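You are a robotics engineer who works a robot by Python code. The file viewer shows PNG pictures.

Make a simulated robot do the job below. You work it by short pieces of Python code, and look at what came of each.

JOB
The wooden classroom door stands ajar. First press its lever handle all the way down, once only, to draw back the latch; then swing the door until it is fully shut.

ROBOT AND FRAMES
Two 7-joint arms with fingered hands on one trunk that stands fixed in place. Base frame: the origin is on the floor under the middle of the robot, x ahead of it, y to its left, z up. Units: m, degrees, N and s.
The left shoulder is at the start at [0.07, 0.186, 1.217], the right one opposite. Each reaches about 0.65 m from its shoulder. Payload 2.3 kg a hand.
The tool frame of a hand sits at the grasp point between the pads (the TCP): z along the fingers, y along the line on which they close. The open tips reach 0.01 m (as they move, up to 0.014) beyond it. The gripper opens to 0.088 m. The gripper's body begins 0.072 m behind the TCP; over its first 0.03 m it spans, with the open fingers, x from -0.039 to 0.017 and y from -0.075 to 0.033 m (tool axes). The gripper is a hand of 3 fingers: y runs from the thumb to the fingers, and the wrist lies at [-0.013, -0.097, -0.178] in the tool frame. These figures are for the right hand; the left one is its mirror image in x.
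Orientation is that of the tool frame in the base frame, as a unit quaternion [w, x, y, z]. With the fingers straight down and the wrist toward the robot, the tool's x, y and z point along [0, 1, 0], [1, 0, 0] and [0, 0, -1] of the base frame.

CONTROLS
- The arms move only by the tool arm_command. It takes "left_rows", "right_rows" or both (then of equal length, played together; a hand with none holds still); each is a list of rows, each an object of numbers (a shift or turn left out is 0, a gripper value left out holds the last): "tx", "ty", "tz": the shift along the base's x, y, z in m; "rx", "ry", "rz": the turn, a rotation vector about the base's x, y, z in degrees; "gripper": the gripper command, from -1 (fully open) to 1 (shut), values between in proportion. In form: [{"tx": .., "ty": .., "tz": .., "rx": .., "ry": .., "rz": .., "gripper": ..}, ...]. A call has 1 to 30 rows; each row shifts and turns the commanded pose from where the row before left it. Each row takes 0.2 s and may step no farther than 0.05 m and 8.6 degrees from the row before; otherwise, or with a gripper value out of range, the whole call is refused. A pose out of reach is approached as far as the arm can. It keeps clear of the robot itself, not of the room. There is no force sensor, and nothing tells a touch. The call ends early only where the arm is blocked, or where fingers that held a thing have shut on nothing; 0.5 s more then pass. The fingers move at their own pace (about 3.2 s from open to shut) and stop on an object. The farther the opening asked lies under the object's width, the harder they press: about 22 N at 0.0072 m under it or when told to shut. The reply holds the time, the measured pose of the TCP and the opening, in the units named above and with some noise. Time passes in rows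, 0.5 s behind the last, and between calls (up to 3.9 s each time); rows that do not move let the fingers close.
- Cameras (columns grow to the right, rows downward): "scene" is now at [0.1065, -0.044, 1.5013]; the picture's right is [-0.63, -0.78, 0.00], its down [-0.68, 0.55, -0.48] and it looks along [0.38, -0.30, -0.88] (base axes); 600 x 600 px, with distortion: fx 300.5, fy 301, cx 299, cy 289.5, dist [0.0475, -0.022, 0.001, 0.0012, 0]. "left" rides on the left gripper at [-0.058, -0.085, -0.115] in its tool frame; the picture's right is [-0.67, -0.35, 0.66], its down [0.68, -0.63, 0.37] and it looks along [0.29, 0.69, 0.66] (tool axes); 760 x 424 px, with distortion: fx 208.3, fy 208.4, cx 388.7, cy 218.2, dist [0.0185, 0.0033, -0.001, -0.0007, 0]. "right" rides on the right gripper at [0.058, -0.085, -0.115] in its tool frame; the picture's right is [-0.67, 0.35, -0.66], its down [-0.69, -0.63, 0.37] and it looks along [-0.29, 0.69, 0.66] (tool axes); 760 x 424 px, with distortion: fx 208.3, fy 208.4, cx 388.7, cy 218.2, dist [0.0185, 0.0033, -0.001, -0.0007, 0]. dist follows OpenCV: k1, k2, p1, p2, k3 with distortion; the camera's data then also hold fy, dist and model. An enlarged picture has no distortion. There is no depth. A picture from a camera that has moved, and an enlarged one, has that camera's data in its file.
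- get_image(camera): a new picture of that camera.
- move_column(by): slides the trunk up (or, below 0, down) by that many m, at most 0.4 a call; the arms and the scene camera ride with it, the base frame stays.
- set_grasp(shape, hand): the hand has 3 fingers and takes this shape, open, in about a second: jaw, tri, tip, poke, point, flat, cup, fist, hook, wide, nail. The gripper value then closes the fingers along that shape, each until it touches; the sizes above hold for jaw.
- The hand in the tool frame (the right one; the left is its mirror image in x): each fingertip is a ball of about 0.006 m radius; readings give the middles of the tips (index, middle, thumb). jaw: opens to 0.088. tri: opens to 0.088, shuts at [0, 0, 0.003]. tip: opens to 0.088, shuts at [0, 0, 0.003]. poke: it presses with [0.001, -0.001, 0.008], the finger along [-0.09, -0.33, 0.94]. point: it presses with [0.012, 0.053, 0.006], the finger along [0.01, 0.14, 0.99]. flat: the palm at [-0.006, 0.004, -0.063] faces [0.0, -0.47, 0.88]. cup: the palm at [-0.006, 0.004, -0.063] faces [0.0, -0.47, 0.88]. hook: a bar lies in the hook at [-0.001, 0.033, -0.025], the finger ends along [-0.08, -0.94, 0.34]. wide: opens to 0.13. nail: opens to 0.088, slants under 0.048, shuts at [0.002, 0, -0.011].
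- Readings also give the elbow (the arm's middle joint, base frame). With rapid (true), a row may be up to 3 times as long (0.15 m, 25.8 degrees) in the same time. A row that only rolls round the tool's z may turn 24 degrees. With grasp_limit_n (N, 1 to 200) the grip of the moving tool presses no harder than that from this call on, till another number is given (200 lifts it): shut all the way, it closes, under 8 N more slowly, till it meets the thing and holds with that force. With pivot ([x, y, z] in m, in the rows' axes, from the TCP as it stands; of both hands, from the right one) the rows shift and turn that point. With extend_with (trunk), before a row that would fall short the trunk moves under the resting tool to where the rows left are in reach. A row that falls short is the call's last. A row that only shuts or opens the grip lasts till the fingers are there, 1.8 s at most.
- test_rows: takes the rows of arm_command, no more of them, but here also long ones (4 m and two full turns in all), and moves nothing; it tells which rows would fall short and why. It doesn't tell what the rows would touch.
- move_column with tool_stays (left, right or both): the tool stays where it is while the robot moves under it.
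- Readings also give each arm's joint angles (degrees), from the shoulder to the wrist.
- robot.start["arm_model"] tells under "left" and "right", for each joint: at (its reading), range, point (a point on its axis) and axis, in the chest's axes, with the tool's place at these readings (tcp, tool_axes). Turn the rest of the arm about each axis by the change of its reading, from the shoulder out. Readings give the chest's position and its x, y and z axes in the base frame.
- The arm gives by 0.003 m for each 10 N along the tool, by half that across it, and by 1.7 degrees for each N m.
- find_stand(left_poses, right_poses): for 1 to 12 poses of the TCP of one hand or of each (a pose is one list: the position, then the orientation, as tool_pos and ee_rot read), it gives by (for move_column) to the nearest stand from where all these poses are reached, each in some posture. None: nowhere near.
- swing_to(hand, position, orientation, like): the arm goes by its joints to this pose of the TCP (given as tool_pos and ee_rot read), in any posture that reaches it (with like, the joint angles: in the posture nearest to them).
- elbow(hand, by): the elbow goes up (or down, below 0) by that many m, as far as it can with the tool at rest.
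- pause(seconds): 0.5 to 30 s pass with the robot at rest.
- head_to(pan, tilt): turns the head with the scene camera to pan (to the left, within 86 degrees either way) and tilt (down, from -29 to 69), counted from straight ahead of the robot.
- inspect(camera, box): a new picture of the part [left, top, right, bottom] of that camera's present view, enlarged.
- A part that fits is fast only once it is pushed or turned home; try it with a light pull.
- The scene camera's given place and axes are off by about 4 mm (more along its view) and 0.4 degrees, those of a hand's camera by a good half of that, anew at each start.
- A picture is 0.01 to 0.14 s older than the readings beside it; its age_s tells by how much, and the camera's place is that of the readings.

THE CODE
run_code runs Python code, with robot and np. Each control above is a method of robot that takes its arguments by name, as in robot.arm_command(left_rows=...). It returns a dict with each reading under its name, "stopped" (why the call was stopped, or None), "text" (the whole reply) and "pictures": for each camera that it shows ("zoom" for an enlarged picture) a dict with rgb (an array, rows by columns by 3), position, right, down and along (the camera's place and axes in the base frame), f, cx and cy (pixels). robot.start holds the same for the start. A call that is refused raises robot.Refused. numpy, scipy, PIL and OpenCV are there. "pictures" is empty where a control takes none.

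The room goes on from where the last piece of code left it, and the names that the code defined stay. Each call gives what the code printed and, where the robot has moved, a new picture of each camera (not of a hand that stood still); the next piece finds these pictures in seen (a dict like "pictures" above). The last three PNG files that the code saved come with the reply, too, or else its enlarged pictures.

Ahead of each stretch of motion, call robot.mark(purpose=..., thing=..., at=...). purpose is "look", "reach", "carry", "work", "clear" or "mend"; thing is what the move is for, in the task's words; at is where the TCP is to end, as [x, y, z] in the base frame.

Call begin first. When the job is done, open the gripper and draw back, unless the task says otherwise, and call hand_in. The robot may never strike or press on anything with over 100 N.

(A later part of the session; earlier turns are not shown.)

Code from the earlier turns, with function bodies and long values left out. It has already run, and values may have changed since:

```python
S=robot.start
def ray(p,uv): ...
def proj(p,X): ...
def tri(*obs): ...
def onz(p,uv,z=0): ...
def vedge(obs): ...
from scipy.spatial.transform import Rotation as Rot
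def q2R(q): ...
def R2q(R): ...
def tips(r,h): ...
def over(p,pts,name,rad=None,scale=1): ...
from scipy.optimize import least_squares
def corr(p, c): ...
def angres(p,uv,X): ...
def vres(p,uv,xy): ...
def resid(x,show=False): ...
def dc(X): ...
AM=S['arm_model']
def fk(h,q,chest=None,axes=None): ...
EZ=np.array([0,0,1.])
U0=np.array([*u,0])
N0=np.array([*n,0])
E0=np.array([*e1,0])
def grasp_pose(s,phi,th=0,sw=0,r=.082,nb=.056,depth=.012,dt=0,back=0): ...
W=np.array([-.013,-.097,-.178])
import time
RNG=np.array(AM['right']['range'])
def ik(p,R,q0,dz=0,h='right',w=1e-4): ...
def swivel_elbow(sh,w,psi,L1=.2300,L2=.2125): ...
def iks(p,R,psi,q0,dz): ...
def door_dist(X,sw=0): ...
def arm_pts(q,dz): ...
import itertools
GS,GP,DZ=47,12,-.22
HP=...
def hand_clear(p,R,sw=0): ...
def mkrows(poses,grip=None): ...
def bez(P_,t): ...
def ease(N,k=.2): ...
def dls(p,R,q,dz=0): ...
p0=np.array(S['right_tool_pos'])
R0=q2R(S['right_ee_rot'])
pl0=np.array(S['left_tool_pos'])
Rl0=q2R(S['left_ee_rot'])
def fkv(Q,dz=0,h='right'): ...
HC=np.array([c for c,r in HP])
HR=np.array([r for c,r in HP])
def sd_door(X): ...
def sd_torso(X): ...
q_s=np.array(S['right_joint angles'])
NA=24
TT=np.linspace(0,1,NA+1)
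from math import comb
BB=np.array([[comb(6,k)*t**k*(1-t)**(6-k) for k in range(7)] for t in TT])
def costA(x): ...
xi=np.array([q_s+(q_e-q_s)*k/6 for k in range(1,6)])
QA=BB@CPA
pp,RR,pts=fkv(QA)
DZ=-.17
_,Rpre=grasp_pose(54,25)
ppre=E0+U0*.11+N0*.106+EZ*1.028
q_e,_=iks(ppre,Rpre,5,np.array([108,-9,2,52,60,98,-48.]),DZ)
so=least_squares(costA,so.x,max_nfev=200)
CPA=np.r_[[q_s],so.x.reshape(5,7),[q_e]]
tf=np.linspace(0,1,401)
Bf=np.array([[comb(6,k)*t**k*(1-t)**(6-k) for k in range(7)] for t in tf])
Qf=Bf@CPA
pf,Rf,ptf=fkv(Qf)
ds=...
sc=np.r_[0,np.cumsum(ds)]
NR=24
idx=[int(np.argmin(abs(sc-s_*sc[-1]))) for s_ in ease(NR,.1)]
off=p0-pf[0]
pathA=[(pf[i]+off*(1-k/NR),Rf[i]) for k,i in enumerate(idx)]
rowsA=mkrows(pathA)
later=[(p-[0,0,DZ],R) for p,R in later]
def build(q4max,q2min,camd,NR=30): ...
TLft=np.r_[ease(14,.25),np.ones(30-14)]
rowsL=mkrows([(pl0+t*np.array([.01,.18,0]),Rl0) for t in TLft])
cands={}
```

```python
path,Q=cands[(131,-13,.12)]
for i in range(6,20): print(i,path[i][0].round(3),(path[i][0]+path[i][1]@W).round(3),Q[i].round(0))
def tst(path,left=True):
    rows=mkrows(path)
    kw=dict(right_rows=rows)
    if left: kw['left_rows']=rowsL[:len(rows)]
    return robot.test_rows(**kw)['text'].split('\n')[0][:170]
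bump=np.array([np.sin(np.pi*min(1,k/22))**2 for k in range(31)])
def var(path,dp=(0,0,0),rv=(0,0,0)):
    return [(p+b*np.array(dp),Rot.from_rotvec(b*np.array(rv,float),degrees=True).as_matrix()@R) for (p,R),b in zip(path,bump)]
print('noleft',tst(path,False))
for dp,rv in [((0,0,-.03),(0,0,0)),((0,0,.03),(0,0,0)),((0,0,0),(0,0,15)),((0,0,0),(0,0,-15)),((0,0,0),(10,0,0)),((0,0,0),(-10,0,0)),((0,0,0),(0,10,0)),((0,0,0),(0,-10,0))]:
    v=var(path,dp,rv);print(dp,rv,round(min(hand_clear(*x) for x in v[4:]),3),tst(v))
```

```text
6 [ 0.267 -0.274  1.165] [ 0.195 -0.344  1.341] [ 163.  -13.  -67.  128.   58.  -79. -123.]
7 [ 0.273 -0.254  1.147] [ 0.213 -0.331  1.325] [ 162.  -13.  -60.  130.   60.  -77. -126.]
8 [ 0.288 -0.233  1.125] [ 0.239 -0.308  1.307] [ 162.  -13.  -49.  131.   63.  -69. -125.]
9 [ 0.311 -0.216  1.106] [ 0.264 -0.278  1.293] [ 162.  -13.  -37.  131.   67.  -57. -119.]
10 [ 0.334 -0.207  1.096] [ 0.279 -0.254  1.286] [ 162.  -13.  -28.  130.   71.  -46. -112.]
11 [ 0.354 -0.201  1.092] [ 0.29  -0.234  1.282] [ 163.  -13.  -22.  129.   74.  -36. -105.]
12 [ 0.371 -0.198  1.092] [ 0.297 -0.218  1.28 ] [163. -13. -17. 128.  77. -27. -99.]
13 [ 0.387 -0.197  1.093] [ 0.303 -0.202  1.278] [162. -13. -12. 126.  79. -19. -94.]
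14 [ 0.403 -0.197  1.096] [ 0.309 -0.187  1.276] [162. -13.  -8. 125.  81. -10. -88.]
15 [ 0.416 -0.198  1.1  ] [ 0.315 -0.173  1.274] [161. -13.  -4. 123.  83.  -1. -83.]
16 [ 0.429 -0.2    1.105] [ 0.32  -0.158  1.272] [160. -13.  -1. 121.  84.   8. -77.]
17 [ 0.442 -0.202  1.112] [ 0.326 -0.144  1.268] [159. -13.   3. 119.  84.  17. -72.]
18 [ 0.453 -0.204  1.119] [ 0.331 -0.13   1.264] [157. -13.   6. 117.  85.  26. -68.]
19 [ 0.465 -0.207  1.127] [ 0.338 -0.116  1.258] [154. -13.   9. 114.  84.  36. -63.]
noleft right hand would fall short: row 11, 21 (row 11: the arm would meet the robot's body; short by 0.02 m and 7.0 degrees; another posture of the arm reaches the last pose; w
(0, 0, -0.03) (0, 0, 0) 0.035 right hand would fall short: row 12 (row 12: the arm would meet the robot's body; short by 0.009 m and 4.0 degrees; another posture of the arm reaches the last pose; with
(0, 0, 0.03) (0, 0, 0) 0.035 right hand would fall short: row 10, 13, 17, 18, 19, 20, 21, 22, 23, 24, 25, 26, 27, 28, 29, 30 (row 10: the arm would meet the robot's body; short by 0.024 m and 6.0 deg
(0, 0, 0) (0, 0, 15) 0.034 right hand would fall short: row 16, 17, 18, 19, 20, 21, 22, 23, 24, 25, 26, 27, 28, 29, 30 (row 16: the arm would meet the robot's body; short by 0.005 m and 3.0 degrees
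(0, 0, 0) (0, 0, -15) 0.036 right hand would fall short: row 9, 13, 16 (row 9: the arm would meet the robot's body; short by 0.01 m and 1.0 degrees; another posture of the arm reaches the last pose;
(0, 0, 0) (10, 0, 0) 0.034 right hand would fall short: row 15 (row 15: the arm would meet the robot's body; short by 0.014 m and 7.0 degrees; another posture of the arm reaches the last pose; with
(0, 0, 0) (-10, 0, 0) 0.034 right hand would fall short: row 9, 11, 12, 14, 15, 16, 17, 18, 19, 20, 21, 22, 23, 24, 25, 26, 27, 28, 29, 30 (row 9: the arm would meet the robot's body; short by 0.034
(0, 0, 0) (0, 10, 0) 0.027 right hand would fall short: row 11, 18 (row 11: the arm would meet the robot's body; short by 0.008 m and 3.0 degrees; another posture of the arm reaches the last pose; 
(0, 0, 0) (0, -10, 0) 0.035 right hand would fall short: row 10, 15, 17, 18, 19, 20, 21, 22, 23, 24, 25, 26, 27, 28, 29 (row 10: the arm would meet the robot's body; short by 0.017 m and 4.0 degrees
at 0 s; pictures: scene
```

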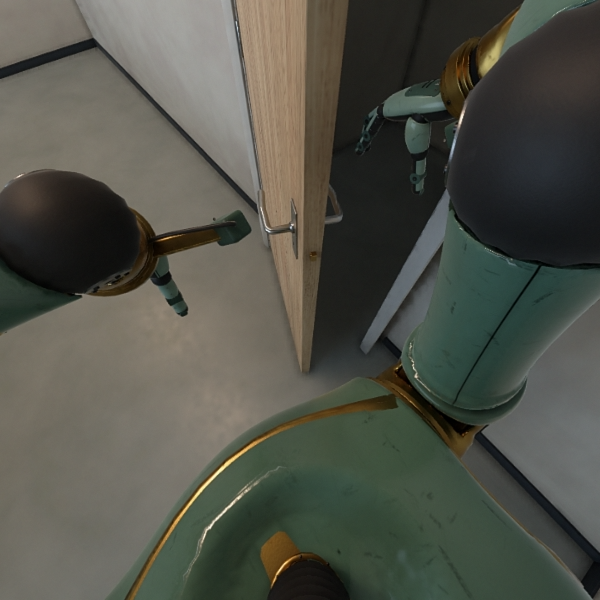

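```python
def build(q2min,q4max=130,NR=30,q1max=165):
    ramp=np.minimum(1,np.arange(NA+1)/9)
    lo=-12+(q2min+12)*ramp
    def c2(x):
        Q=BB@np.r_[[q_s],x.reshape(5,7),[q_e]]
        return np.r_[costA(x),np.maximum(0,Q[:,3]-q4max)*.2,np.maximum(0,lo[:16]-Q[:16,1])*.1,np.maximum(0,Q[5:,0]-q1max)*.1]
    s2=least_squares(c2,so.x,max_nfev=200)
    Qf=Bf@np.r_[[q_s],s2.x.reshape(5,7),[q_e]];pf,Rf,ptf=fkv(Qf)
    ds=np.sqrt((np.linalg.norm(np.diff(pf,axis=0),axis=1)/.05)**2+(Rot.from_matrix(Rf[1:]@Rf[:-1].transpose(0,2,1)).magnitude()/np.radians(7))**2)
    sc=np.r_[0,np.cumsum(ds)]
    idx=[int(np.argmin(abs(sc-s_*sc[-1]))) for s_ in ease(NR,.08)]
    off=p0-pf[0]
    path=[(pf[i]+off*(1-k/NR),Rf[i]) for k,i in enumerate(idx)]
    return path,Qf[idx],s2.cost
for a in [-3,5,12,20]:
    path,Q,c=build(a);rows=mkrows(path);cands[a]=(path,Q)
    print(a,round(c,2),'clear',round(min(hand_clear(*x) for x in path[4:]),3),'maxrot',round(max(np.linalg.norm([r['rx'],r['ry'],r['rz']]) for r in rows),1),'minz',round(min(p[2] for p,R in path),3))
    print(tst(path))
    q=np.array(S['right_joint angles'])
    for k,(p,R) in enumerate(path):
        q=dls(p,R,q)
        if k%5==0: print('   ',k,p.round(3),Q[k].round(0),q.round(0))
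```

```text
-3 2.14 clear 0.035 maxrot 8.0 minz 1.078
right hand would fall short: row 11 (row 11: the arm would meet the robot's body; short by 0.01 m and 4.0 degrees; another posture of the arm reaches the last pose; with 
    0 [ 0.3   -0.342  1.226] [170. -12. -66. 112.  53. -65. -83.] [169. -11. -65. 112.  53. -65. -83.]
    5 [ 0.263 -0.29   1.17 ] [ 164.  -10.  -69.  125.   56.  -78. -118.] [ 176.   -3.  -59.  125.   47.  -66. -108.]
    10 [ 0.33  -0.205  1.08 ] [ 162.   -4.  -23.  130.   65.  -37. -109.] [ 160.   -8.  -26.  129.   70.  -42. -113.]
    15 [ 0.41  -0.198  1.091] [161.  -2.   2. 125.  75.  10. -81.] [158. -27. -15. 125. 101. -17. -94.]
    20 [ 0.474 -0.208  1.133] [150.  -5.  17. 112.  77.  53. -58.] [148. -50. -20. 112. 126.   6. -77.]
    25 [ 0.516 -0.216  1.171] [129. -12.  20.  88.  74.  90. -40.] [118. -56. -42.  88. 132.  42. -52.]
    30 [ 0.528 -0.217  1.198] [109. -18.  11.  58.  71. 107. -32.] [ 97. -45. -54.  58. 129.  76. -37.]
5 2.21 clear 0.036 maxrot 8.1 minz 1.07
right hand would fall short: row 17, 18, 19, 20, 21, 22, 23, 24, 25, 26, 27, 28, 29 (row 17: the arm would meet the robot's body; short by 0.017 m and 8.0 degrees; anothe
    0 [ 0.3   -0.342  1.226] [170. -12. -66. 112.  53. -65. -83.] [169. -11. -65. 112.  53. -65. -83.]
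    5 [ 0.262 -0.292  1.166] [ 164.   -8.  -69.  125.   56.  -78. -117.] [ 176.   -1.  -59.  125.   47.  -66. -108.]
    10 [ 0.326 -0.202  1.072] [ 162.    4.  -21.  130.   61.  -34. -110.] [ 159.   -3.  -25.  129.   69.  -41. -115.]
    15 [ 0.406 -0.196  1.087] [161.   7.   5. 127.  70.  15. -81.] [ 158.  -22.  -13.  127.  109.  -17. -106.]
    20 [ 0.471 -0.208  1.131] [149.   0.  20. 115.  72.  57. -58.] [147. -52. -23. 114. 140.   0. -90.]
    25 [ 0.515 -0.216  1.17 ] [129. -11.  21.  89.  73.  91. -40.] [109. -61. -57.  88. 144.  36. -59.]
    30 [ 0.528 -0.217  1.198] [109. -18.  11.  58.  71. 107. -32.] [ 90. -48. -69.  58. 139.  72. -41.]
12 2.28 clear 0.036 maxrot 8.2 minz 1.067
right hand would fall short: row 13 (row 13: the arm would meet the robot's body; short by 0.007 m and 3.0 degrees; another posture of the arm reaches the last pose; with
    0 [ 0.3   -0.342  1.226] [170. -12. -66. 112.  53. -65. -83.] [169. -11. -65. 112.  53. -65. -83.]
    5 [ 0.261 -0.291  1.163] [ 165.   -6.  -68.  125.   56.  -77. -117.] [ 176.    0.  -59.  124.   47.  -66. -108.]
    10 [ 0.325 -0.196  1.067] [ 162.   11.  -19.  130.   59.  -31. -110.] [ 158.    2.  -24.  129.   69.  -41. -118.]
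    15 [ 0.406 -0.191  1.087] [160.  14.   8. 128.  65.  20. -80.] [ 159.  -19.  -12.  128.  117.  -18. -115.]
    20 [ 0.471 -0.207  1.132] [148.   5.  22. 117.  67.  60. -57.] [ 147.  -54.  -24.  116.  151.   -4. -101.]
    25 [ 0.515 -0.215  1.17 ] [128. -10.  22.  90.  71.  91. -39.] [ 99. -63. -71.  89. 155.  33. -66.]
    30 [ 0.528 -0.217  1.198] [109. -18.  11.  58.  71. 107. -32.] [ 84. -49. -82.  58. 149.  69. -46.]
20 2.37 clear 0.034 maxrot 8.3 minz 1.068
right hand would fall short: row 15, 18, 19, 20, 21, 22, 23, 24, 25, 26, 27, 28, 29 (row 15: the arm would meet the robot's body; short by 0.006 m and 3.0 degrees; anothe
    0 [ 0.3   -0.342  1.226] [170. -12. -66. 112.  53. -65. -83.] [169. -11. -65. 112.  53. -65. -83.]
    5 [ 0.262 -0.29   1.163] [ 165.   -4.  -68.  125.   56.  -78. -117.] [ 176.    2.  -60.  124.   48.  -67. -108.]
    10 [ 0.326 -0.181  1.068] [ 162.   18.  -18.  130.   59.  -31. -110.] [ 158.    8.  -23.  129.   71.  -42. -119.]
    15 [ 0.409 -0.176  1.093] [160.  23.  12. 129.  63.  22. -80.] [ 160.  -14.  -10.  128.  119.  -20. -117.]
    20 [ 0.473 -0.199  1.137] [148.  10.  26. 118.  64.  62. -56.] [ 150.  -52.  -22.  117.  155.   -6. -103.]
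    25 [ 0.516 -0.211  1.171] [129.  -8.  24.  90.  70.  92. -39.] [ 98. -64. -74.  90. 159.  31. -69.]
    30 [ 0.528 -0.217  1.198] [109. -18.  11.  58.  71. 107. -32.] [ 82. -49. -86.  58. 152.  69. -47.]
at 0 s; pictures: scene
```

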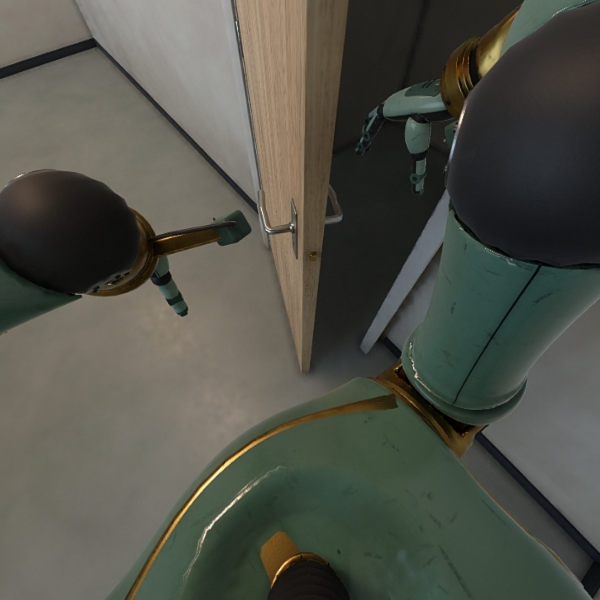

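```python
def resample(path,NR=30,wt=None,k=.08):
    ps=np.array([p for p,R in path]);Rs=Rot.from_matrix([R for p,R in path])
    from scipy.interpolate import CubicSpline
    from scipy.spatial.transform import RotationSpline
    t=np.arange(len(path));tf=np.linspace(0,t[-1],601)
    pf=CubicSpline(t,ps)(tf);Rf=RotationSpline(t,Rs)(tf).as_matrix()
    ds=np.sqrt((np.linalg.norm(np.diff(pf,axis=0),axis=1)/.04)**2+(Rot.from_matrix(Rf[1:]@Rf[:-1].transpose(0,2,1)).magnitude()/np.radians(7.5))**2)
    if wt is not None: ds*=wt(tf[1:])
    sc=np.r_[0,np.cumsum(ds)]
    idx=[int(np.argmin(abs(sc-s_*sc[-1]))) for s_ in ease(NR,k)]
    return [(pf[i],Rf[i]) for i in idx]
def maxrot(path): return max(np.linalg.norm([r['rx'],r['ry'],r['rz']]) for r in mkrows(path))
def build2(q2min,wR):
    ramp=np.minimum(1,np.arange(NA+1)/9);lo=-12+(q2min+12)*ramp
    def c2(x):
        Q=BB@np.r_[[q_s],x.reshape(5,7),[q_e]];p,R,_=fkv(Q)
        return np.r_[costA(x),np.maximum(0,Q[:,3]-132)*.2,np.maximum(0,lo[:16]-Q[:16,1])*.1,np.diff(R,axis=0).ravel()*wR]
    s2=least_squares(c2,so.x,max_nfev=150)
    Q=BB@np.r_[[q_s],s2.x.reshape(5,7),[q_e]];p,R,_=fkv(Q);off=p0-p[0]
    return [(p[i]+off*(1-i/NA),R[i]) for i in range(NA+1)],Q
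t0=time.time();good=[]
for q2m in (-8,0,8,15):
    for wR in (1.5,3):
        base,Q=build2(q2m,wR)
        for nm,wt in (('even',None),('slow',lambda t:1+.7*np.exp(-((t-9.5)/2.5)**2))):
            path=resample(base,30,wt);tx=tst(path)
            print(q2m,wR,nm,round(maxrot(path),1),round(min(hand_clear(*x) for x in path[4:]),3),round(min(p[2] for p,R in path),3),tx[:130])
            if 'short' not in tx: good.append((q2m,wR,nm,path))
print(time.time()-t0)
```

```text
-8 1.5 even 7.8 0.036 1.089 right hand would fall short: row 10 (row 10: the arm would meet the robot's body; short by 0.008 m and 2.0 degrees; another postur
-8 1.5 slow 8.7 0.035 1.089 right hand would fall short: row 18, 19, 20, 21, 22, 23, 24, 25, 26, 27, 28, 29, 30 (row 18: the arm would meet the robot's body; 
-8 3 even 7.7 0.039 1.098 right hand would fall short: row 17, 18, 19, 20, 21, 22, 23, 24, 25, 26, 27, 28, 29 (row 17: the arm would meet the robot's body; 
-8 3 slow 8.7 0.039 1.098 right hand would fall short: row 18, 19, 20, 21, 22, 23, 24, 25, 26, 27, 28, 29, 30 (row 18: the arm would meet the robot's body; 
0 1.5 even 7.9 0.035 1.079 right hand would fall short: row 12 (row 12: the arm would meet the robot's body; short by 0.011 m and 3.0 degrees; another postur
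0 1.5 slow 8.8 0.035 1.079 right hand would fall short: row 18, 19, 20, 21, 22, 23, 24, 25, 26, 27, 28, 29, 30 (row 18: the arm would meet the robot's body; 
0 3 even 7.9 0.039 1.086 right hand would fall short: row 16, 18, 19, 20, 21, 22, 23, 24, 25, 26, 27, 28, 29 (row 16: the arm would meet the robot's body; 
0 3 slow 8.8 0.038 1.086 right hand would fall short: row 18, 19, 20, 21, 22, 23, 24, 25, 26, 27, 28, 29, 30 (row 18: the arm would meet the robot's body; 
8 1.5 even 7.9 0.035 1.071 right hand would fall short: row 16, 18, 19, 20, 21, 22, 23, 24, 25, 26, 27, 28, 29 (row 16: the arm would meet the robot's body; 
8 1.5 slow 8.9 0.036 1.071 right hand would fall short: row 17, 19, 20, 21, 22, 23, 24, 25, 26, 27, 28, 29, 30 (row 17: the arm would meet the robot's body; 
8 3 even 7.8 0.04 1.076 right hand would fall short: row 17, 19, 20, 21, 22, 23, 24, 25, 26, 27, 28, 29 (row 17: the arm would meet the robot's body; shor
8 3 slow 8.9 0.038 1.077 right hand would fall short: row 18, 19, 20, 21, 22, 23, 24, 25, 26, 27, 28, 29, 30 (row 18: the arm would meet the robot's body; 
15 1.5 even 8.0 0.035 1.066 right hand would fall short: row 16, 18, 19, 20, 21, 22, 23, 24, 25, 26, 27, 28, 29 (row 16: the arm would meet the robot's body; 
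15 1.5 slow 9.0 0.036 1.065 right hand would fall short: row 18, 19, 20, 21, 22, 23, 24, 25, 26, 27, 28, 29, 30 (row 18: the arm would meet the robot's body; 
15 3 even 7.9 0.039 1.068 right hand would fall short: row 17, 19, 20, 21, 22, 23, 24, 25, 26, 27, 28, 29 (row 17: the arm would meet the robot's body; shor
15 3 slow 8.9 0.039 1.069 right hand would fall short: row 18, 19, 20, 21, 22, 23, 24, 25, 26, 27, 28, 29, 30 (row 18: the arm would meet the robot's body; 
25.73686647415161
at 0 s; pictures: scene
```

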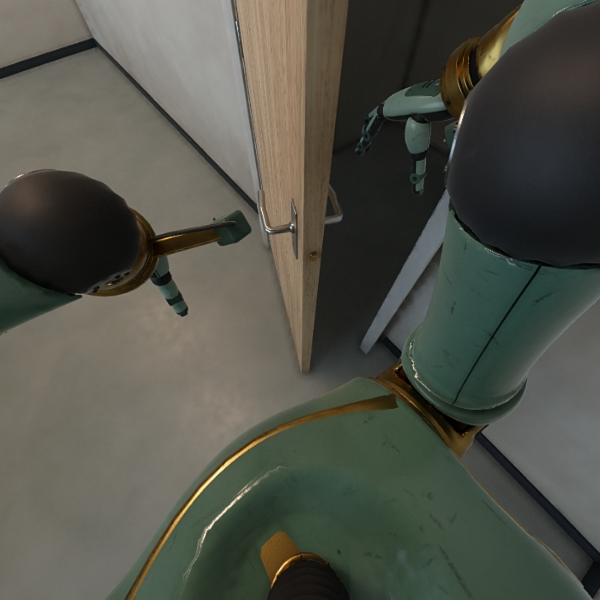

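```python
def line_clear(qa,qb,dz=0):
    Q=np.linspace(qa,qb,21);p,R,pts=fkv(Q,dz)
    return np.array([hand_clear(a+off*0,b) for a,b in zip(p,R)]),p,pts
ends=[iks(ppre,Rpre,ps,q_e,DZ)[0] for ps in (-3,5,20)];print(np.round(ends))
def mkpath(pe,rv,NR=12):
    Re=Rot.from_rotvec(rv,degrees=True)
    return [(bez([p0,[.27,-.30,1.19],[.27,-.21,pe[2]+.01],pe],t),(Rot.from_rotvec(np.array(rv)*t,degrees=True)).as_matrix()@R0) for t in ease(NR,.2)]
rowsL=mkrows([(pl0+t*np.array([.01,.18,0]),Rl0) for t in ease(12,.2)])
for pe in ([.36,-.16,1.10],[.38,-.16,1.10],[.38,-.14,1.12],[.40,-.16,1.12]):
    for rv in ([15,0,10],[20,0,25],[25,-10,25],[10,0,35]):
        path=mkpath(np.array(pe),rv);q=np.array(S['right_joint angles'])
        for p,R in path:q=dls(p,R,q)
        print(pe,rv,q.round(0),'rows',round(min(hand_clear(*x) for x in path[3:]),3),'swing',[round(line_clear(q,e)[0].min(),3) for e in ends],tst(path)[:50])
```

```text
[[110. -22.   4.  58.  78. 103. -31.]
 [109. -18.  11.  58.  71. 107. -32.]
 [107. -11.  24.  58.  57. 114. -36.]]
[0.36, -0.16, 1.1] [15, 0, 10] [ 159.  -18.  -26.  135.   97.  -50. -100.] rows 0.02 swing [np.float64(0.011), np.float64(0.015), np.float64(0.022)] right hand would fall short: row 6, 7 (row 6: the 
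[0.36, -0.16, 1.1] [20, 0, 25] [ 156.   -3.  -26.  126.   84.  -54. -107.] rows 0.018 swing [np.float64(-0.009), np.float64(-0.005), np.float64(0.001)] every row is in reach
[0.36, -0.16, 1.1] [25, -10, 25] [ 158.   11.  -25.  132.   92.  -52. -125.] rows 0.02 swing [np.float64(-0.026), np.float64(-0.022), np.float64(-0.014)] every row is in reach
[0.36, -0.16, 1.1] [10, 0, 35] [ 157.   -7.  -24.  125.   81.  -52. -113.] rows 0.019 swing [np.float64(0.001), np.float64(0.005), np.float64(0.012)] every row is in reach
[0.38, -0.16, 1.1] [15, 0, 10] [156. -17. -25. 129.  96. -49. -96.] rows 0.02 swing [np.float64(0.02), np.float64(0.023), np.float64(0.029)] every row is in reach
[0.38, -0.16, 1.1] [20, 0, 25] [ 153.   -3.  -25.  121.   84.  -54. -103.] rows 0.017 swing [np.float64(-0.008), np.float64(-0.005), np.float64(-0.001)] every row is in reach
[0.38, -0.16, 1.1] [25, -10, 25] [ 154.   10.  -23.  127.   92.  -52. -121.] rows 0.02 swing [np.float64(-0.024), np.float64(-0.021), np.float64(-0.013)] every row is in reach
[0.38, -0.16, 1.1] [10, 0, 35] [ 154.   -7.  -24.  119.   80.  -52. -109.] rows 0.019 swing [np.float64(0.003), np.float64(0.005), np.float64(0.009)] every row is in reach
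[0.38, -0.14, 1.12] [15, 0, 10] [160. -25. -25. 128.  94. -53. -87.] rows 0.02 swing [np.float64(0.041), np.float64(0.043), np.float64(0.047)] right hand would fall short: row 5, 6, 7, 8, 9, 10
[0.38, -0.14, 1.12] [20, 0, 25] [156. -10. -24. 121.  84. -57. -97.] rows 0.017 swing [np.float64(0.011), np.float64(0.014), np.float64(0.018)] every row is in reach
[0.38, -0.14, 1.12] [25, -10, 25] [ 158.    2.  -22.  128.   94.  -54. -116.] rows 0.02 swing [np.float64(-0.004), np.float64(-0.0), np.float64(0.008)] every row is in reach
[0.38, -0.14, 1.12] [10, 0, 35] [ 157.  -14.  -23.  119.   80.  -56. -103.] rows 0.019 swing [np.float64(0.023), np.float64(0.025), np.float64(0.027)] every row is in reach
[0.4, -0.16, 1.12] [15, 0, 10] [155. -20. -28. 121.  91. -52. -86.] rows 0.016 swing [np.float64(0.019), np.float64(0.021), np.float64(0.023)] right hand would fall short: row 6, 7, 8 (row 6: t
[0.4, -0.16, 1.12] [20, 0, 25] [152.  -6. -27. 113.  81. -58. -95.] rows 0.003 swing [np.float64(-0.009), np.float64(-0.008), np.float64(-0.005)] every row is in reach
[0.4, -0.16, 1.12] [25, -10, 25] [ 154.    5.  -23.  120.   89.  -55. -112.] rows 0.014 swing [np.float64(-0.022), np.float64(-0.018), np.float64(-0.012)] every row is in reach
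[0.4, -0.16, 1.12] [10, 0, 35] [ 153.  -10.  -26.  112.   77.  -57. -101.] rows 0.007 swing [np.float64(0.002), np.float64(0.003), np.float64(0.004)] every row is in reach
at 0 s; pictures: scene
```

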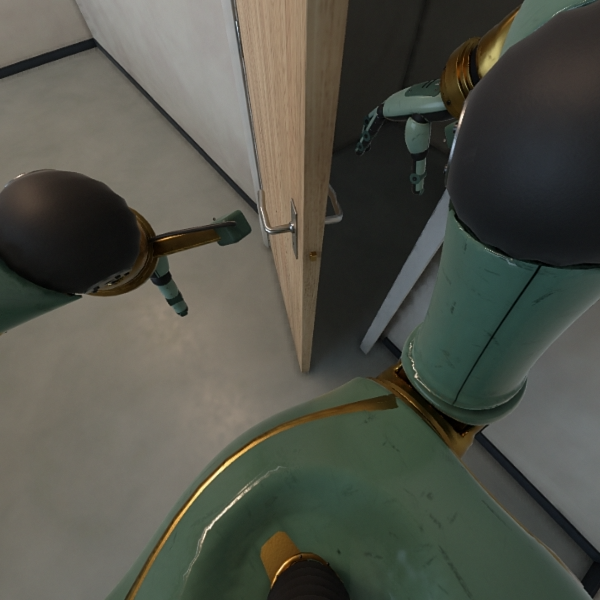

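```python
def mkpath(pe,rv,NR=12):
    return [(bez([p0,[.255,-.31,1.19],[.255,-.215,pe[2]+.02],pe],t),(Rot.from_rotvec(np.array(rv)*np.sin(t*np.pi/2),degrees=True)).as_matrix()@R0) for t in ease(NR,.2)]
Bs=[np.array(b,float) for b in ([152,-10,22,108,72,72,-50],[148,-10,24,104,70,82,-45],[143,-10,26,98,68,90,-42])]
for b in Bs:
    p,R,pts=fkv(b[None]);print(p[0].round(3),dc(p[0]).round(3),R[0][:,2].round(2),R[0][:,1].round(2),round(hand_clear(p[0],R[0]),3),'to grasp',np.degrees(Rot.from_matrix(grasp_pose(GS,GP)[1]@R[0].T).magnitude()).round())
for pe in ([.33,-.18,1.11],[.35,-.17,1.11],[.35,-.16,1.13]):
    for rv in ([10,0,20],[15,0,15],[10,0,30],[15,5,20]):
        path=mkpath(np.array(pe),rv);q=np.array(S['right_joint angles'])
        for p,R in path:q=dls(p,R,q)
        print(pe,rv,q.round(0),'rows',round(min(hand_clear(*x) for x in path[3:]),3),'swing',[float(round(line_clear(q,e)[0].min(),3)) for e in Bs],tst(path)[:50])
```

```text
[ 0.493 -0.192  1.221] [0.068 0.114 1.221] [ 0.51 -0.57 -0.64] [ 0.57 -0.33  0.75] 0.085 to grasp 46.0
[ 0.498 -0.191  1.237] [0.072 0.117 1.237] [ 0.57 -0.6  -0.56] [ 0.43 -0.36  0.83] 0.082 to grasp 38.0
[ 0.506 -0.186  1.248] [0.077 0.125 1.248] [ 0.61 -0.63 -0.49] [ 0.3  -0.39  0.87] 0.086 to grasp 32.0
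[0.33, -0.18, 1.11] [10, 0, 20] [ 166.  -13.  -30.  138.   85.  -50. -109.] rows 0.028 swing [0.017, 0.01, 0.006] every row is in reach
[0.33, -0.18, 1.11] [15, 0, 15] [ 165.  -11.  -31.  138.   86.  -51. -106.] rows 0.027 swing [0.017, 0.011, 0.007] every row is in reach
[0.33, -0.18, 1.11] [10, 0, 30] [ 165.   -6.  -29.  133.   78.  -51. -113.] rows 0.029 swing [0.012, 0.005, 0.0] every row is in reach
[0.33, -0.18, 1.11] [15, 5, 20] [161. -11. -32. 132.  77. -55. -99.] rows 0.025 swing [0.018, 0.011, 0.008] every row is in reach
[0.35, -0.17, 1.11] [10, 0, 20] [ 163.  -15.  -27.  133.   87.  -50. -105.] rows 0.028 swing [0.026, 0.021, 0.018] every row is in reach
[0.35, -0.17, 1.11] [15, 0, 15] [ 162.  -13.  -28.  134.   89.  -51. -102.] rows 0.027 swing [0.027, 0.022, 0.02] every row is in reach
[0.35, -0.17, 1.11] [10, 0, 30] [ 162.   -8.  -26.  129.   80.  -51. -110.] rows 0.029 swing [0.022, 0.017, 0.014] every row is in reach
[0.35, -0.17, 1.11] [15, 5, 20] [159. -13. -29. 127.  79. -55. -96.] rows 0.024 swing [0.028, 0.024, 0.022] every row is in reach
[0.35, -0.16, 1.13] [10, 0, 20] [166. -21. -28. 132.  84. -55. -97.] rows 0.028 swing [0.032, 0.029, 0.027] right hand would fall short: row 7, 8, 9, 10, 11, 
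[0.35, -0.16, 1.13] [15, 0, 15] [165. -19. -29. 133.  86. -55. -94.] rows 0.027 swing [0.033, 0.028, 0.027] every row is in reach
[0.35, -0.16, 1.13] [10, 0, 30] [ 164.  -14.  -27.  128.   78.  -56. -103.] rows 0.029 swing [0.03, 0.026, 0.025] every row is in reach
[0.35, -0.16, 1.13] [15, 5, 20] [161. -18. -31. 126.  78. -59. -89.] rows 0.024 swing [0.036, 0.032, 0.032] every row is in reach
at 0 s; pictures: scene
```

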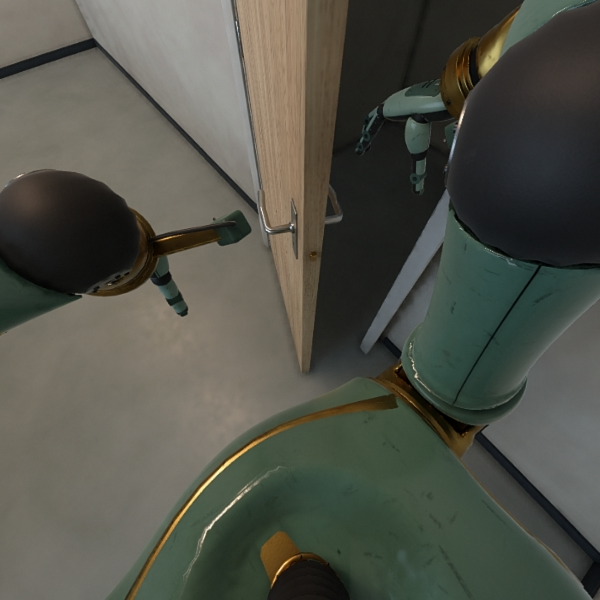

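```python
HP=[(np.array([x_,y_,z_]),0) for x_ in (-.024,.02) for y_,z_ in ((.062,.009),(.055,-.04),(.045,-.072),(-.057,.009),(-.06,-.05))]+[(np.array(c),0) for c in itertools.product((-.039,.017),(-.075,.033),(-.102,-.072))]+[(W,.035),(W*.75,.04),(np.array([.058,-.085,-.115]),.025)]
HC=np.array([c for c,r in HP]);HR=np.array([r for c,r in HP])
Bs=[np.array(b,float) for b in ([148,-10,24,108,70,70,-50],[144,-8,30,106,66,78,-47],[140,-10,28,100,68,84,-44])]
for b in Bs:
    p,R,pts=fkv(b[None]);print(p[0].round(3),dc(p[0]).round(3),'w',pts[0,5].round(3),R[0][:,2].round(2),R[0][:,1].round(2),round(hand_clear(p[0],R[0]),3),'to grasp',np.degrees(Rot.from_matrix(grasp_pose(GS,GP)[1]@R[0].T).magnitude()).round())
for pe in ([.35,-.15,1.09],[.37,-.15,1.10],[.37,-.135,1.09]):
    for rv in ([10,0,20],[15,0,15],[12,-5,25],[15,5,25]):
        path=mkpath(np.array(pe),rv);q=np.array(S['right_joint angles'])
        for p,R in path:q=dls(p,R,q)
        print(pe,rv,q.round(0),'rows',round(min(hand_clear(*x) for x in path[3:]),3),'swing',[float(round(line_clear(q,e)[0].min(),3)) for e in Bs],tst(path)[:50])
```

```text
[ 0.497 -0.172  1.188] [0.063 0.134 1.188] w [ 0.337 -0.061  1.246] [ 0.5  -0.52 -0.69] [ 0.66 -0.29  0.69] 0.108 to grasp 52.0
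[ 0.502 -0.149  1.191] [0.058 0.157 1.191] w [ 0.335 -0.044  1.24 ] [ 0.57 -0.48 -0.67] [ 0.61 -0.3   0.74] 0.13 to grasp 51.0
[ 0.509 -0.164  1.198] [0.071 0.146 1.198] w [ 0.352 -0.04   1.231] [ 0.57 -0.55 -0.61] [ 0.48 -0.38  0.79] 0.112 to grasp 42.0
[0.35, -0.15, 1.09] [10, 0, 20] [ 161.  -14.  -20.  136.   97.  -45. -111.] rows 0.031 swing [0.048, 0.055, 0.046] every row is in reach
[0.35, -0.15, 1.09] [15, 0, 15] [ 160.  -12.  -21.  137.   99.  -46. -109.] rows 0.029 swing [0.049, 0.057, 0.046] every row is in reach
[0.35, -0.15, 1.09] [12, -5, 25] [ 162.   -3.  -19.  138.  100.  -43. -126.] rows 0.029 swing [0.042, 0.049, 0.038] every row is in reach
[0.35, -0.15, 1.09] [15, 5, 25] [ 157.  -10.  -23.  128.   83.  -50. -102.] rows 0.03 swing [0.044, 0.045, 0.041] every row is in reach
[0.37, -0.15, 1.1] [10, 0, 20] [ 159.  -16.  -21.  130.   93.  -47. -104.] rows 0.03 swing [0.05, 0.054, 0.049] every row is in reach
[0.37, -0.15, 1.1] [15, 0, 15] [ 159.  -14.  -22.  131.   95.  -48. -101.] rows 0.029 swing [0.051, 0.052, 0.049] every row is in reach
[0.37, -0.15, 1.1] [12, -5, 25] [ 160.   -6.  -19.  132.   96.  -45. -118.] rows 0.029 swing [0.045, 0.051, 0.042] every row is in reach
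[0.37, -0.15, 1.1] [15, 5, 25] [155. -12. -24. 122.  81. -53. -96.] rows 0.029 swing [0.032, 0.033, 0.031] every row is in reach
[0.37, -0.135, 1.09] [10, 0, 20] [ 159.  -17.  -17.  131.   98.  -44. -106.] rows 0.03 swing [0.059, 0.066, 0.06] every row is in reach
[0.37, -0.135, 1.09] [15, 0, 15] [ 158.  -15.  -18.  132.  100.  -45. -103.] rows 0.029 swing [0.059, 0.063, 0.061] every row is in reach
[0.37, -0.135, 1.09] [12, -5, 25] [ 159.   -6.  -15.  133.  102.  -42. -122.] rows 0.028 swing [0.053, 0.062, 0.052] every row is in reach
[0.37, -0.135, 1.09] [15, 5, 25] [154. -12. -20. 123.  85. -50. -98.] rows 0.029 swing [0.043, 0.043, 0.043] every row is in reach
at 0 s; pictures: scene
```

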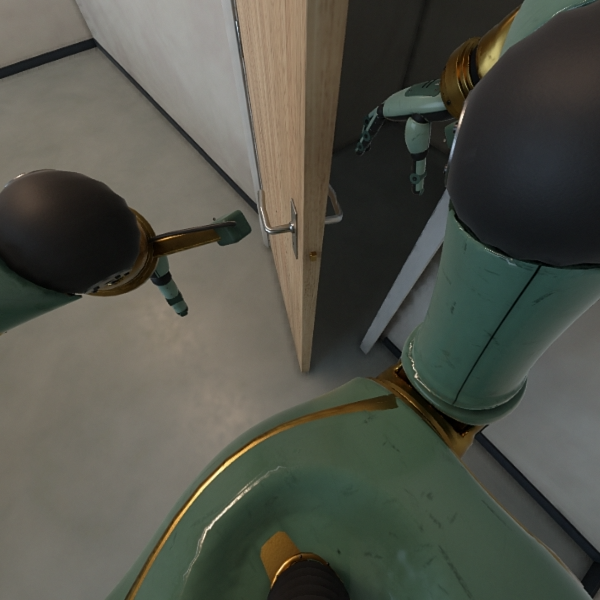

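```python
pe=np.array([.36,-.14,1.09]);rv=np.array([13,0,17.])
path=[(bez([p0,[.25,-.31,1.18],[.25,-.205,1.105],pe],t),(Rot.from_rotvec(rv*np.sin(t*np.pi/2),degrees=True)).as_matrix()@R0) for t in ease(12,.2)]
print(np.round([hand_clear(*x) for x in path],3))
rows=mkrows(path,grip=-.5)
tx=robot.test_rows(right_rows=rows,left_rows=rowsL)['text'];print(tx)
if tx.startswith('every'):
    robot.mark(purpose='reach',thing='lever handle',at=[.54,-.29,1.015])
    r1=robot.arm_command(right_rows=rows,left_rows=rowsL);print(r1['text'])
```

```text
[0.019 0.018 0.019 0.032 0.033 0.037 0.046 0.051 0.05  0.047 0.06  0.072
 0.069]
right hand would fall short: row 8 (row 8: joint 4 at its end (1 is at the shoulder); short by 0.011 m and 0.0 degrees; another posture of the arm reaches the last pose; with extend_with the robot looks for a place from which the rows are in reach)
left fingertips at the last pose, as now bent (base frame): [[0.405, 0.148, 1.208], [0.406, 0.162, 1.207], [0.306, 0.153, 1.209]]
right fingertips at the last pose, as now bent (base frame): [[0.404, -0.121, 1.091], [0.409, -0.133, 1.087], [0.311, -0.154, 1.088]]
at 0 s; pictures: scene
```

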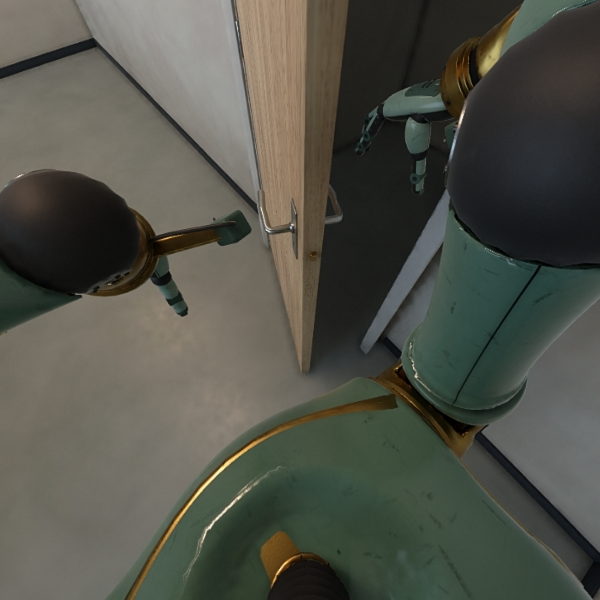

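```python
rv=np.array([13,0,19.])
path=[(bez([p0,[.252,-.31,1.185],[.268,-.215,1.11],pe],t),(Rot.from_rotvec(rv*np.sin(t*np.pi/2),degrees=True)).as_matrix()@R0) for t in ease(12,.2)]
print(np.round([hand_clear(*x) for x in path],3))
rows=mkrows(path,grip=-.5)
tx=robot.test_rows(right_rows=rows,left_rows=rowsL)['text'];print(tx)
if tx.startswith('every'):
    robot.mark(purpose='reach',thing='lever handle',at=[.54,-.29,1.015])
    r1=robot.arm_command(right_rows=rows,left_rows=rowsL);print(r1['text'])
```

```text
[0.019 0.018 0.018 0.03  0.03  0.031 0.038 0.042 0.04  0.041 0.059 0.068
 0.066]
every row is in reach
left fingertips at the last pose, as now bent (base frame): [[0.405, 0.148, 1.208], [0.406, 0.162, 1.207], [0.306, 0.153, 1.209]]
right fingertips at the last pose, as now bent (base frame): [[0.403, -0.119, 1.091], [0.409, -0.131, 1.087], [0.311, -0.156, 1.088]]
time_s: 3.5
left_tool_pos: [0.357, 0.1532, 1.209]
left_ee_rot: [0.0, 0.707, 0.707, 0.0]
left_gripper_width: 0.0876
left_shape: jaw
left_fingertips: [[-0.005, 0.0488, 0.0028], [0.0089, 0.0503, 0.0033], [0.0001, -0.0499, 0.0012]]
left_joint angles: [144.6, 51.9, 76.0, 122.5, 99.0, 84.3, -111.1]
left_elbow: [0.1681, 0.3482, 1.3417]
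right_tool_pos: [0.3609, -0.1401, 1.0914]
right_ee_rot: [-0.08, 0.577, 0.809, 0.079]
right_gripper_width: 0.0666
right_shape: jaw
right_fingertips: [[0.0053, 0.0385, 0.003], [-0.0091, 0.0381, 0.0029], [0.0, -0.039, 0.0033]]
right_joint angles: [160.5, -13.2, -18.8, 134.6, 97.3, -44.9, -108.4]
right_elbow: [0.1652, -0.1378, 1.4209]
left joints allow a turn about the tool's z of: [40.0, -130.0]
right joints allow a turn about the tool's z of: [10.0, -200.0]
trunk travel left (down, up): [-0.775, 0.065]
chest position: [0.005, 0.0009, 1.2176]
chest axes: [[1.0, 0.0, -0.0037], [0.0, 1.0, -0.001], [0.0037, 0.001, 1.0]]
head pan, tilt: [-38.9, 60.9]
at 4 s; pictures: scene, right, left
```

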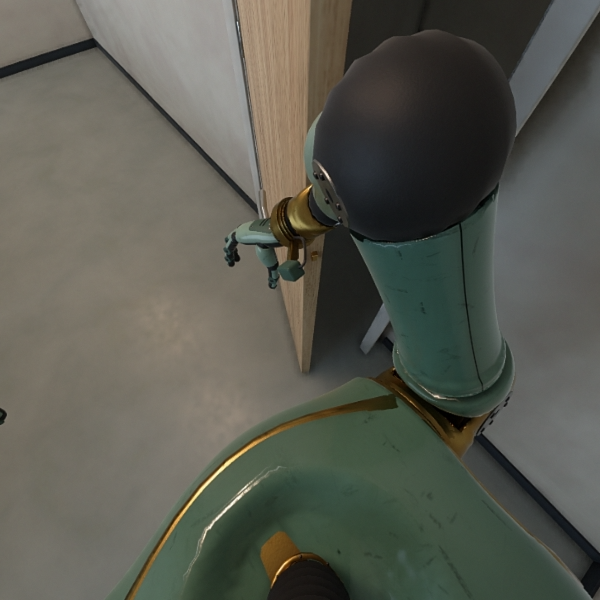

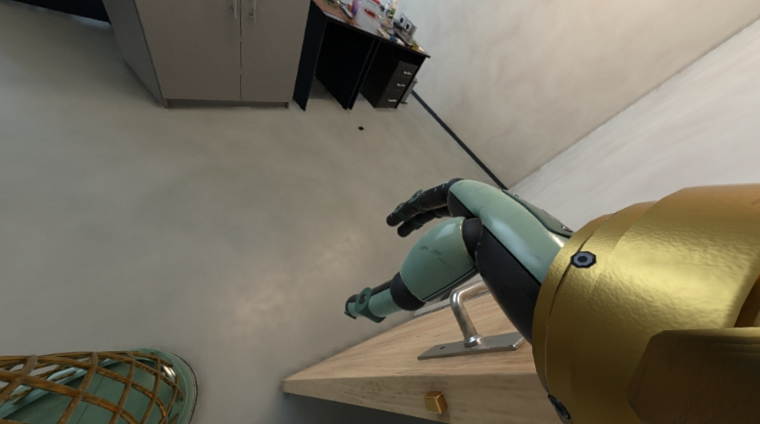

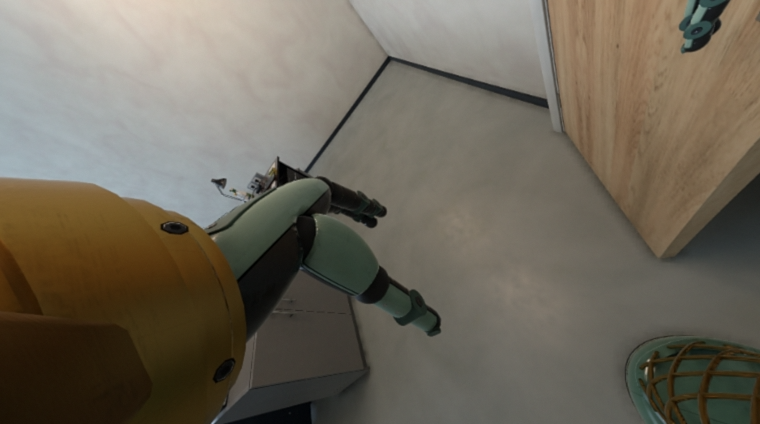

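```python
P1={k:dict(v) for k,v in seen.items()}
Y1=robot.inspect(camera='right',box=[400,275,560,424])['pictures']['zoom']
Y2=robot.inspect(camera='left',box=[510,70,610,150])['pictures']['zoom']
qa=np.array(r1['right_joint angles']);qB=np.array([144,-9,28,105,68,78,-47.])
cl,pp,pts=line_clear(qa,qB);print(cl.round(3));print(np.array([dc(p) for p in pp[::2]]).round(3))
pB,RB,_=fkv(qB[None]);pB=pB[0]+[.003,0,0];RB=Rot.from_matrix(RB[0]).as_matrix();print(pB)
if cl.min()>.05:
    r2=robot.swing_to(hand='right',position=[*map(float,pB)],orientation=[*map(float,R2q(RB))],like=[*map(float,qB)]);print(r2['text'])
```

```text
[0.069 0.067 0.065 0.064 0.064 0.064 0.065 0.067 0.067 0.062 0.058 0.056
 0.057 0.061 0.067 0.076 0.085 0.095 0.105 0.114 0.118]
[[-0.077  0.102  1.092]
 [-0.068  0.093  1.073]
 [-0.055  0.085  1.061]
 [-0.038  0.08   1.056]
 [-0.018  0.079  1.057]
 [ 0.002  0.083  1.066]
 [ 0.022  0.092  1.08 ]
 [ 0.039  0.104  1.101]
 [ 0.052  0.119  1.127]
 [ 0.061  0.134  1.158]
 [ 0.063  0.146  1.192]]
[ 0.505  -0.1602  1.1921]
time_s: 6.2
left_tool_pos: [0.3569, 0.1531, 1.209]
left_ee_rot: [0.0, 0.707, 0.707, 0.0]
left_gripper_width: 0.0876
left_shape: jaw
left_fingertips: [[-0.005, 0.0488, 0.0028], [0.0089, 0.0503, 0.0033], [0.0001, -0.0499, 0.0012]]
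left_joint angles: [144.7, 51.8, 76.1, 122.7, 99.1, 84.3, -110.9]
left_elbow: [0.1661, 0.3508, 1.3466]
right_tool_pos: [0.5061, -0.1596, 1.1929]
right_ee_rot: [0.392, 0.803, 0.43, 0.131]
right_gripper_width: 0.0666
right_shape: jaw
right_fingertips: [[0.0053, 0.0385, 0.003], [-0.0091, 0.0381, 0.0029], [0.0, -0.039, 0.0033]]
right_joint angles: [144.7, -8.8, 27.8, 105.9, 67.7, 77.8, -46.4]
right_elbow: [0.216, -0.1398, 1.3863]
trunk travel left (down, up): [-0.775, 0.065]
chest position: [0.0059, 0.0019, 1.2169]
chest axes: [[1.0, 0.0, -0.0042], [0.0, 1.0, -0.0014], [0.0042, 0.0014, 1.0]]
head pan, tilt: [-38.9, 60.9]
at 6 s; pictures: scene, right, 125_zoom.png, 126_zoom.png
```

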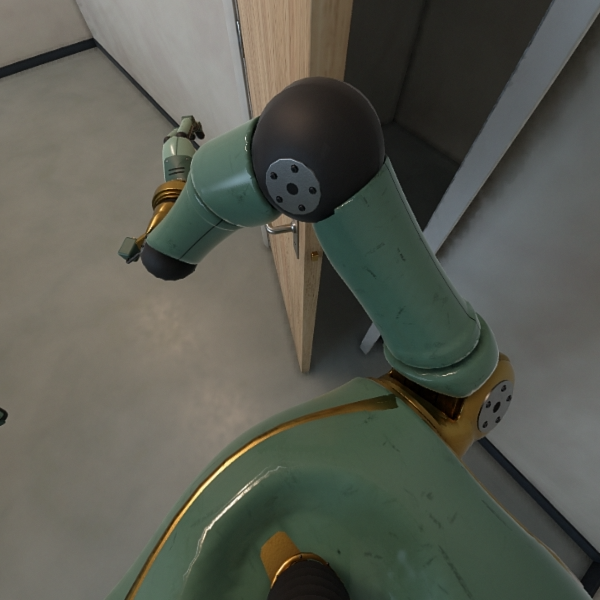

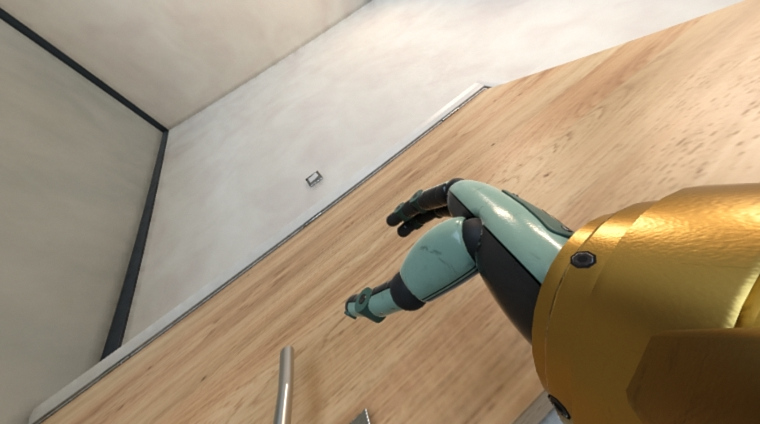

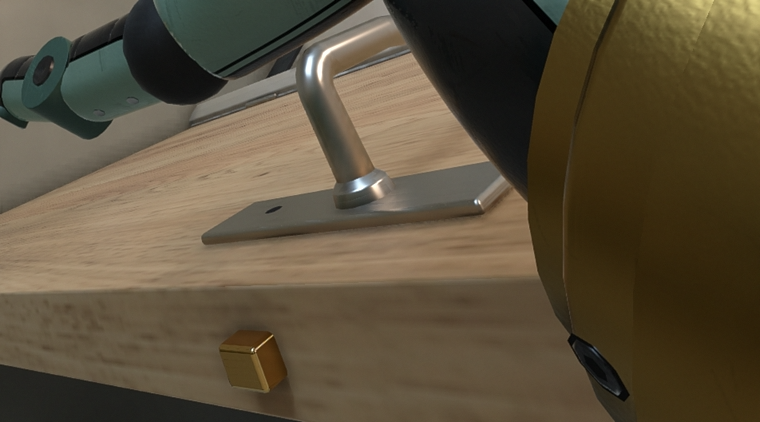

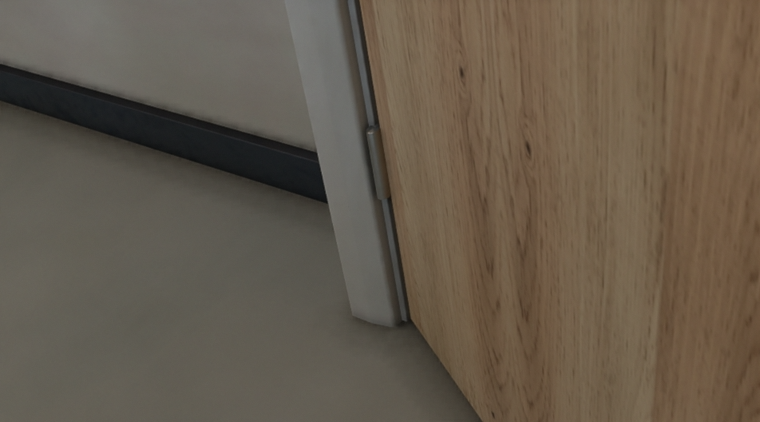

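```python
P2={k:dict(v) for k,v in seen.items()}
Y3=robot.inspect(camera='right',box=[250,334,400,424])['pictures']['zoom']
Y4=robot.inspect(camera='right',box=[270,70,520,240])['pictures']['zoom']
r3=robot.move_column(by=-.17);print(r3['text'])
Y5=robot.inspect(camera='right',box=[330,200,560,424])['pictures']['zoom']
```

```text
time_s: 8.8
left_tool_pos: [0.3551, 0.1528, 1.0402]
left_ee_rot: [0.0, 0.707, 0.707, 0.0]
left_gripper_width: 0.0876
left_shape: jaw
left_fingertips: [[-0.005, 0.0488, 0.0028], [0.0089, 0.0503, 0.0033], [0.0001, -0.0499, 0.0012]]
left_joint angles: [144.8, 51.6, 76.1, 122.5, 99.2, 84.3, -110.9]
left_elbow: [0.1676, 0.3498, 1.1748]
right_tool_pos: [0.5053, -0.1601, 1.0232]
right_ee_rot: [0.391, 0.802, 0.432, 0.131]
right_gripper_width: 0.0666
right_shape: jaw
right_fingertips: [[0.0053, 0.0385, 0.003], [-0.0091, 0.0381, 0.0029], [0.0, -0.039, 0.0033]]
right_joint angles: [144.7, -8.7, 27.8, 105.9, 67.7, 77.7, -46.6]
right_elbow: [0.2169, -0.1403, 1.217]
trunk travel left (down, up): [-0.605, 0.235]
chest position: [0.0042, 0.002, 1.0484]
chest axes: [[1.0, 0.0, -0.0041], [0.0, 1.0, -0.0013], [0.0041, 0.0013, 1.0]]
head pan, tilt: [-38.9, 60.9]
at 9 s; pictures: scene, right, left, 129_zoom.png, 130_zoom.png, 132_zoom.png
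```

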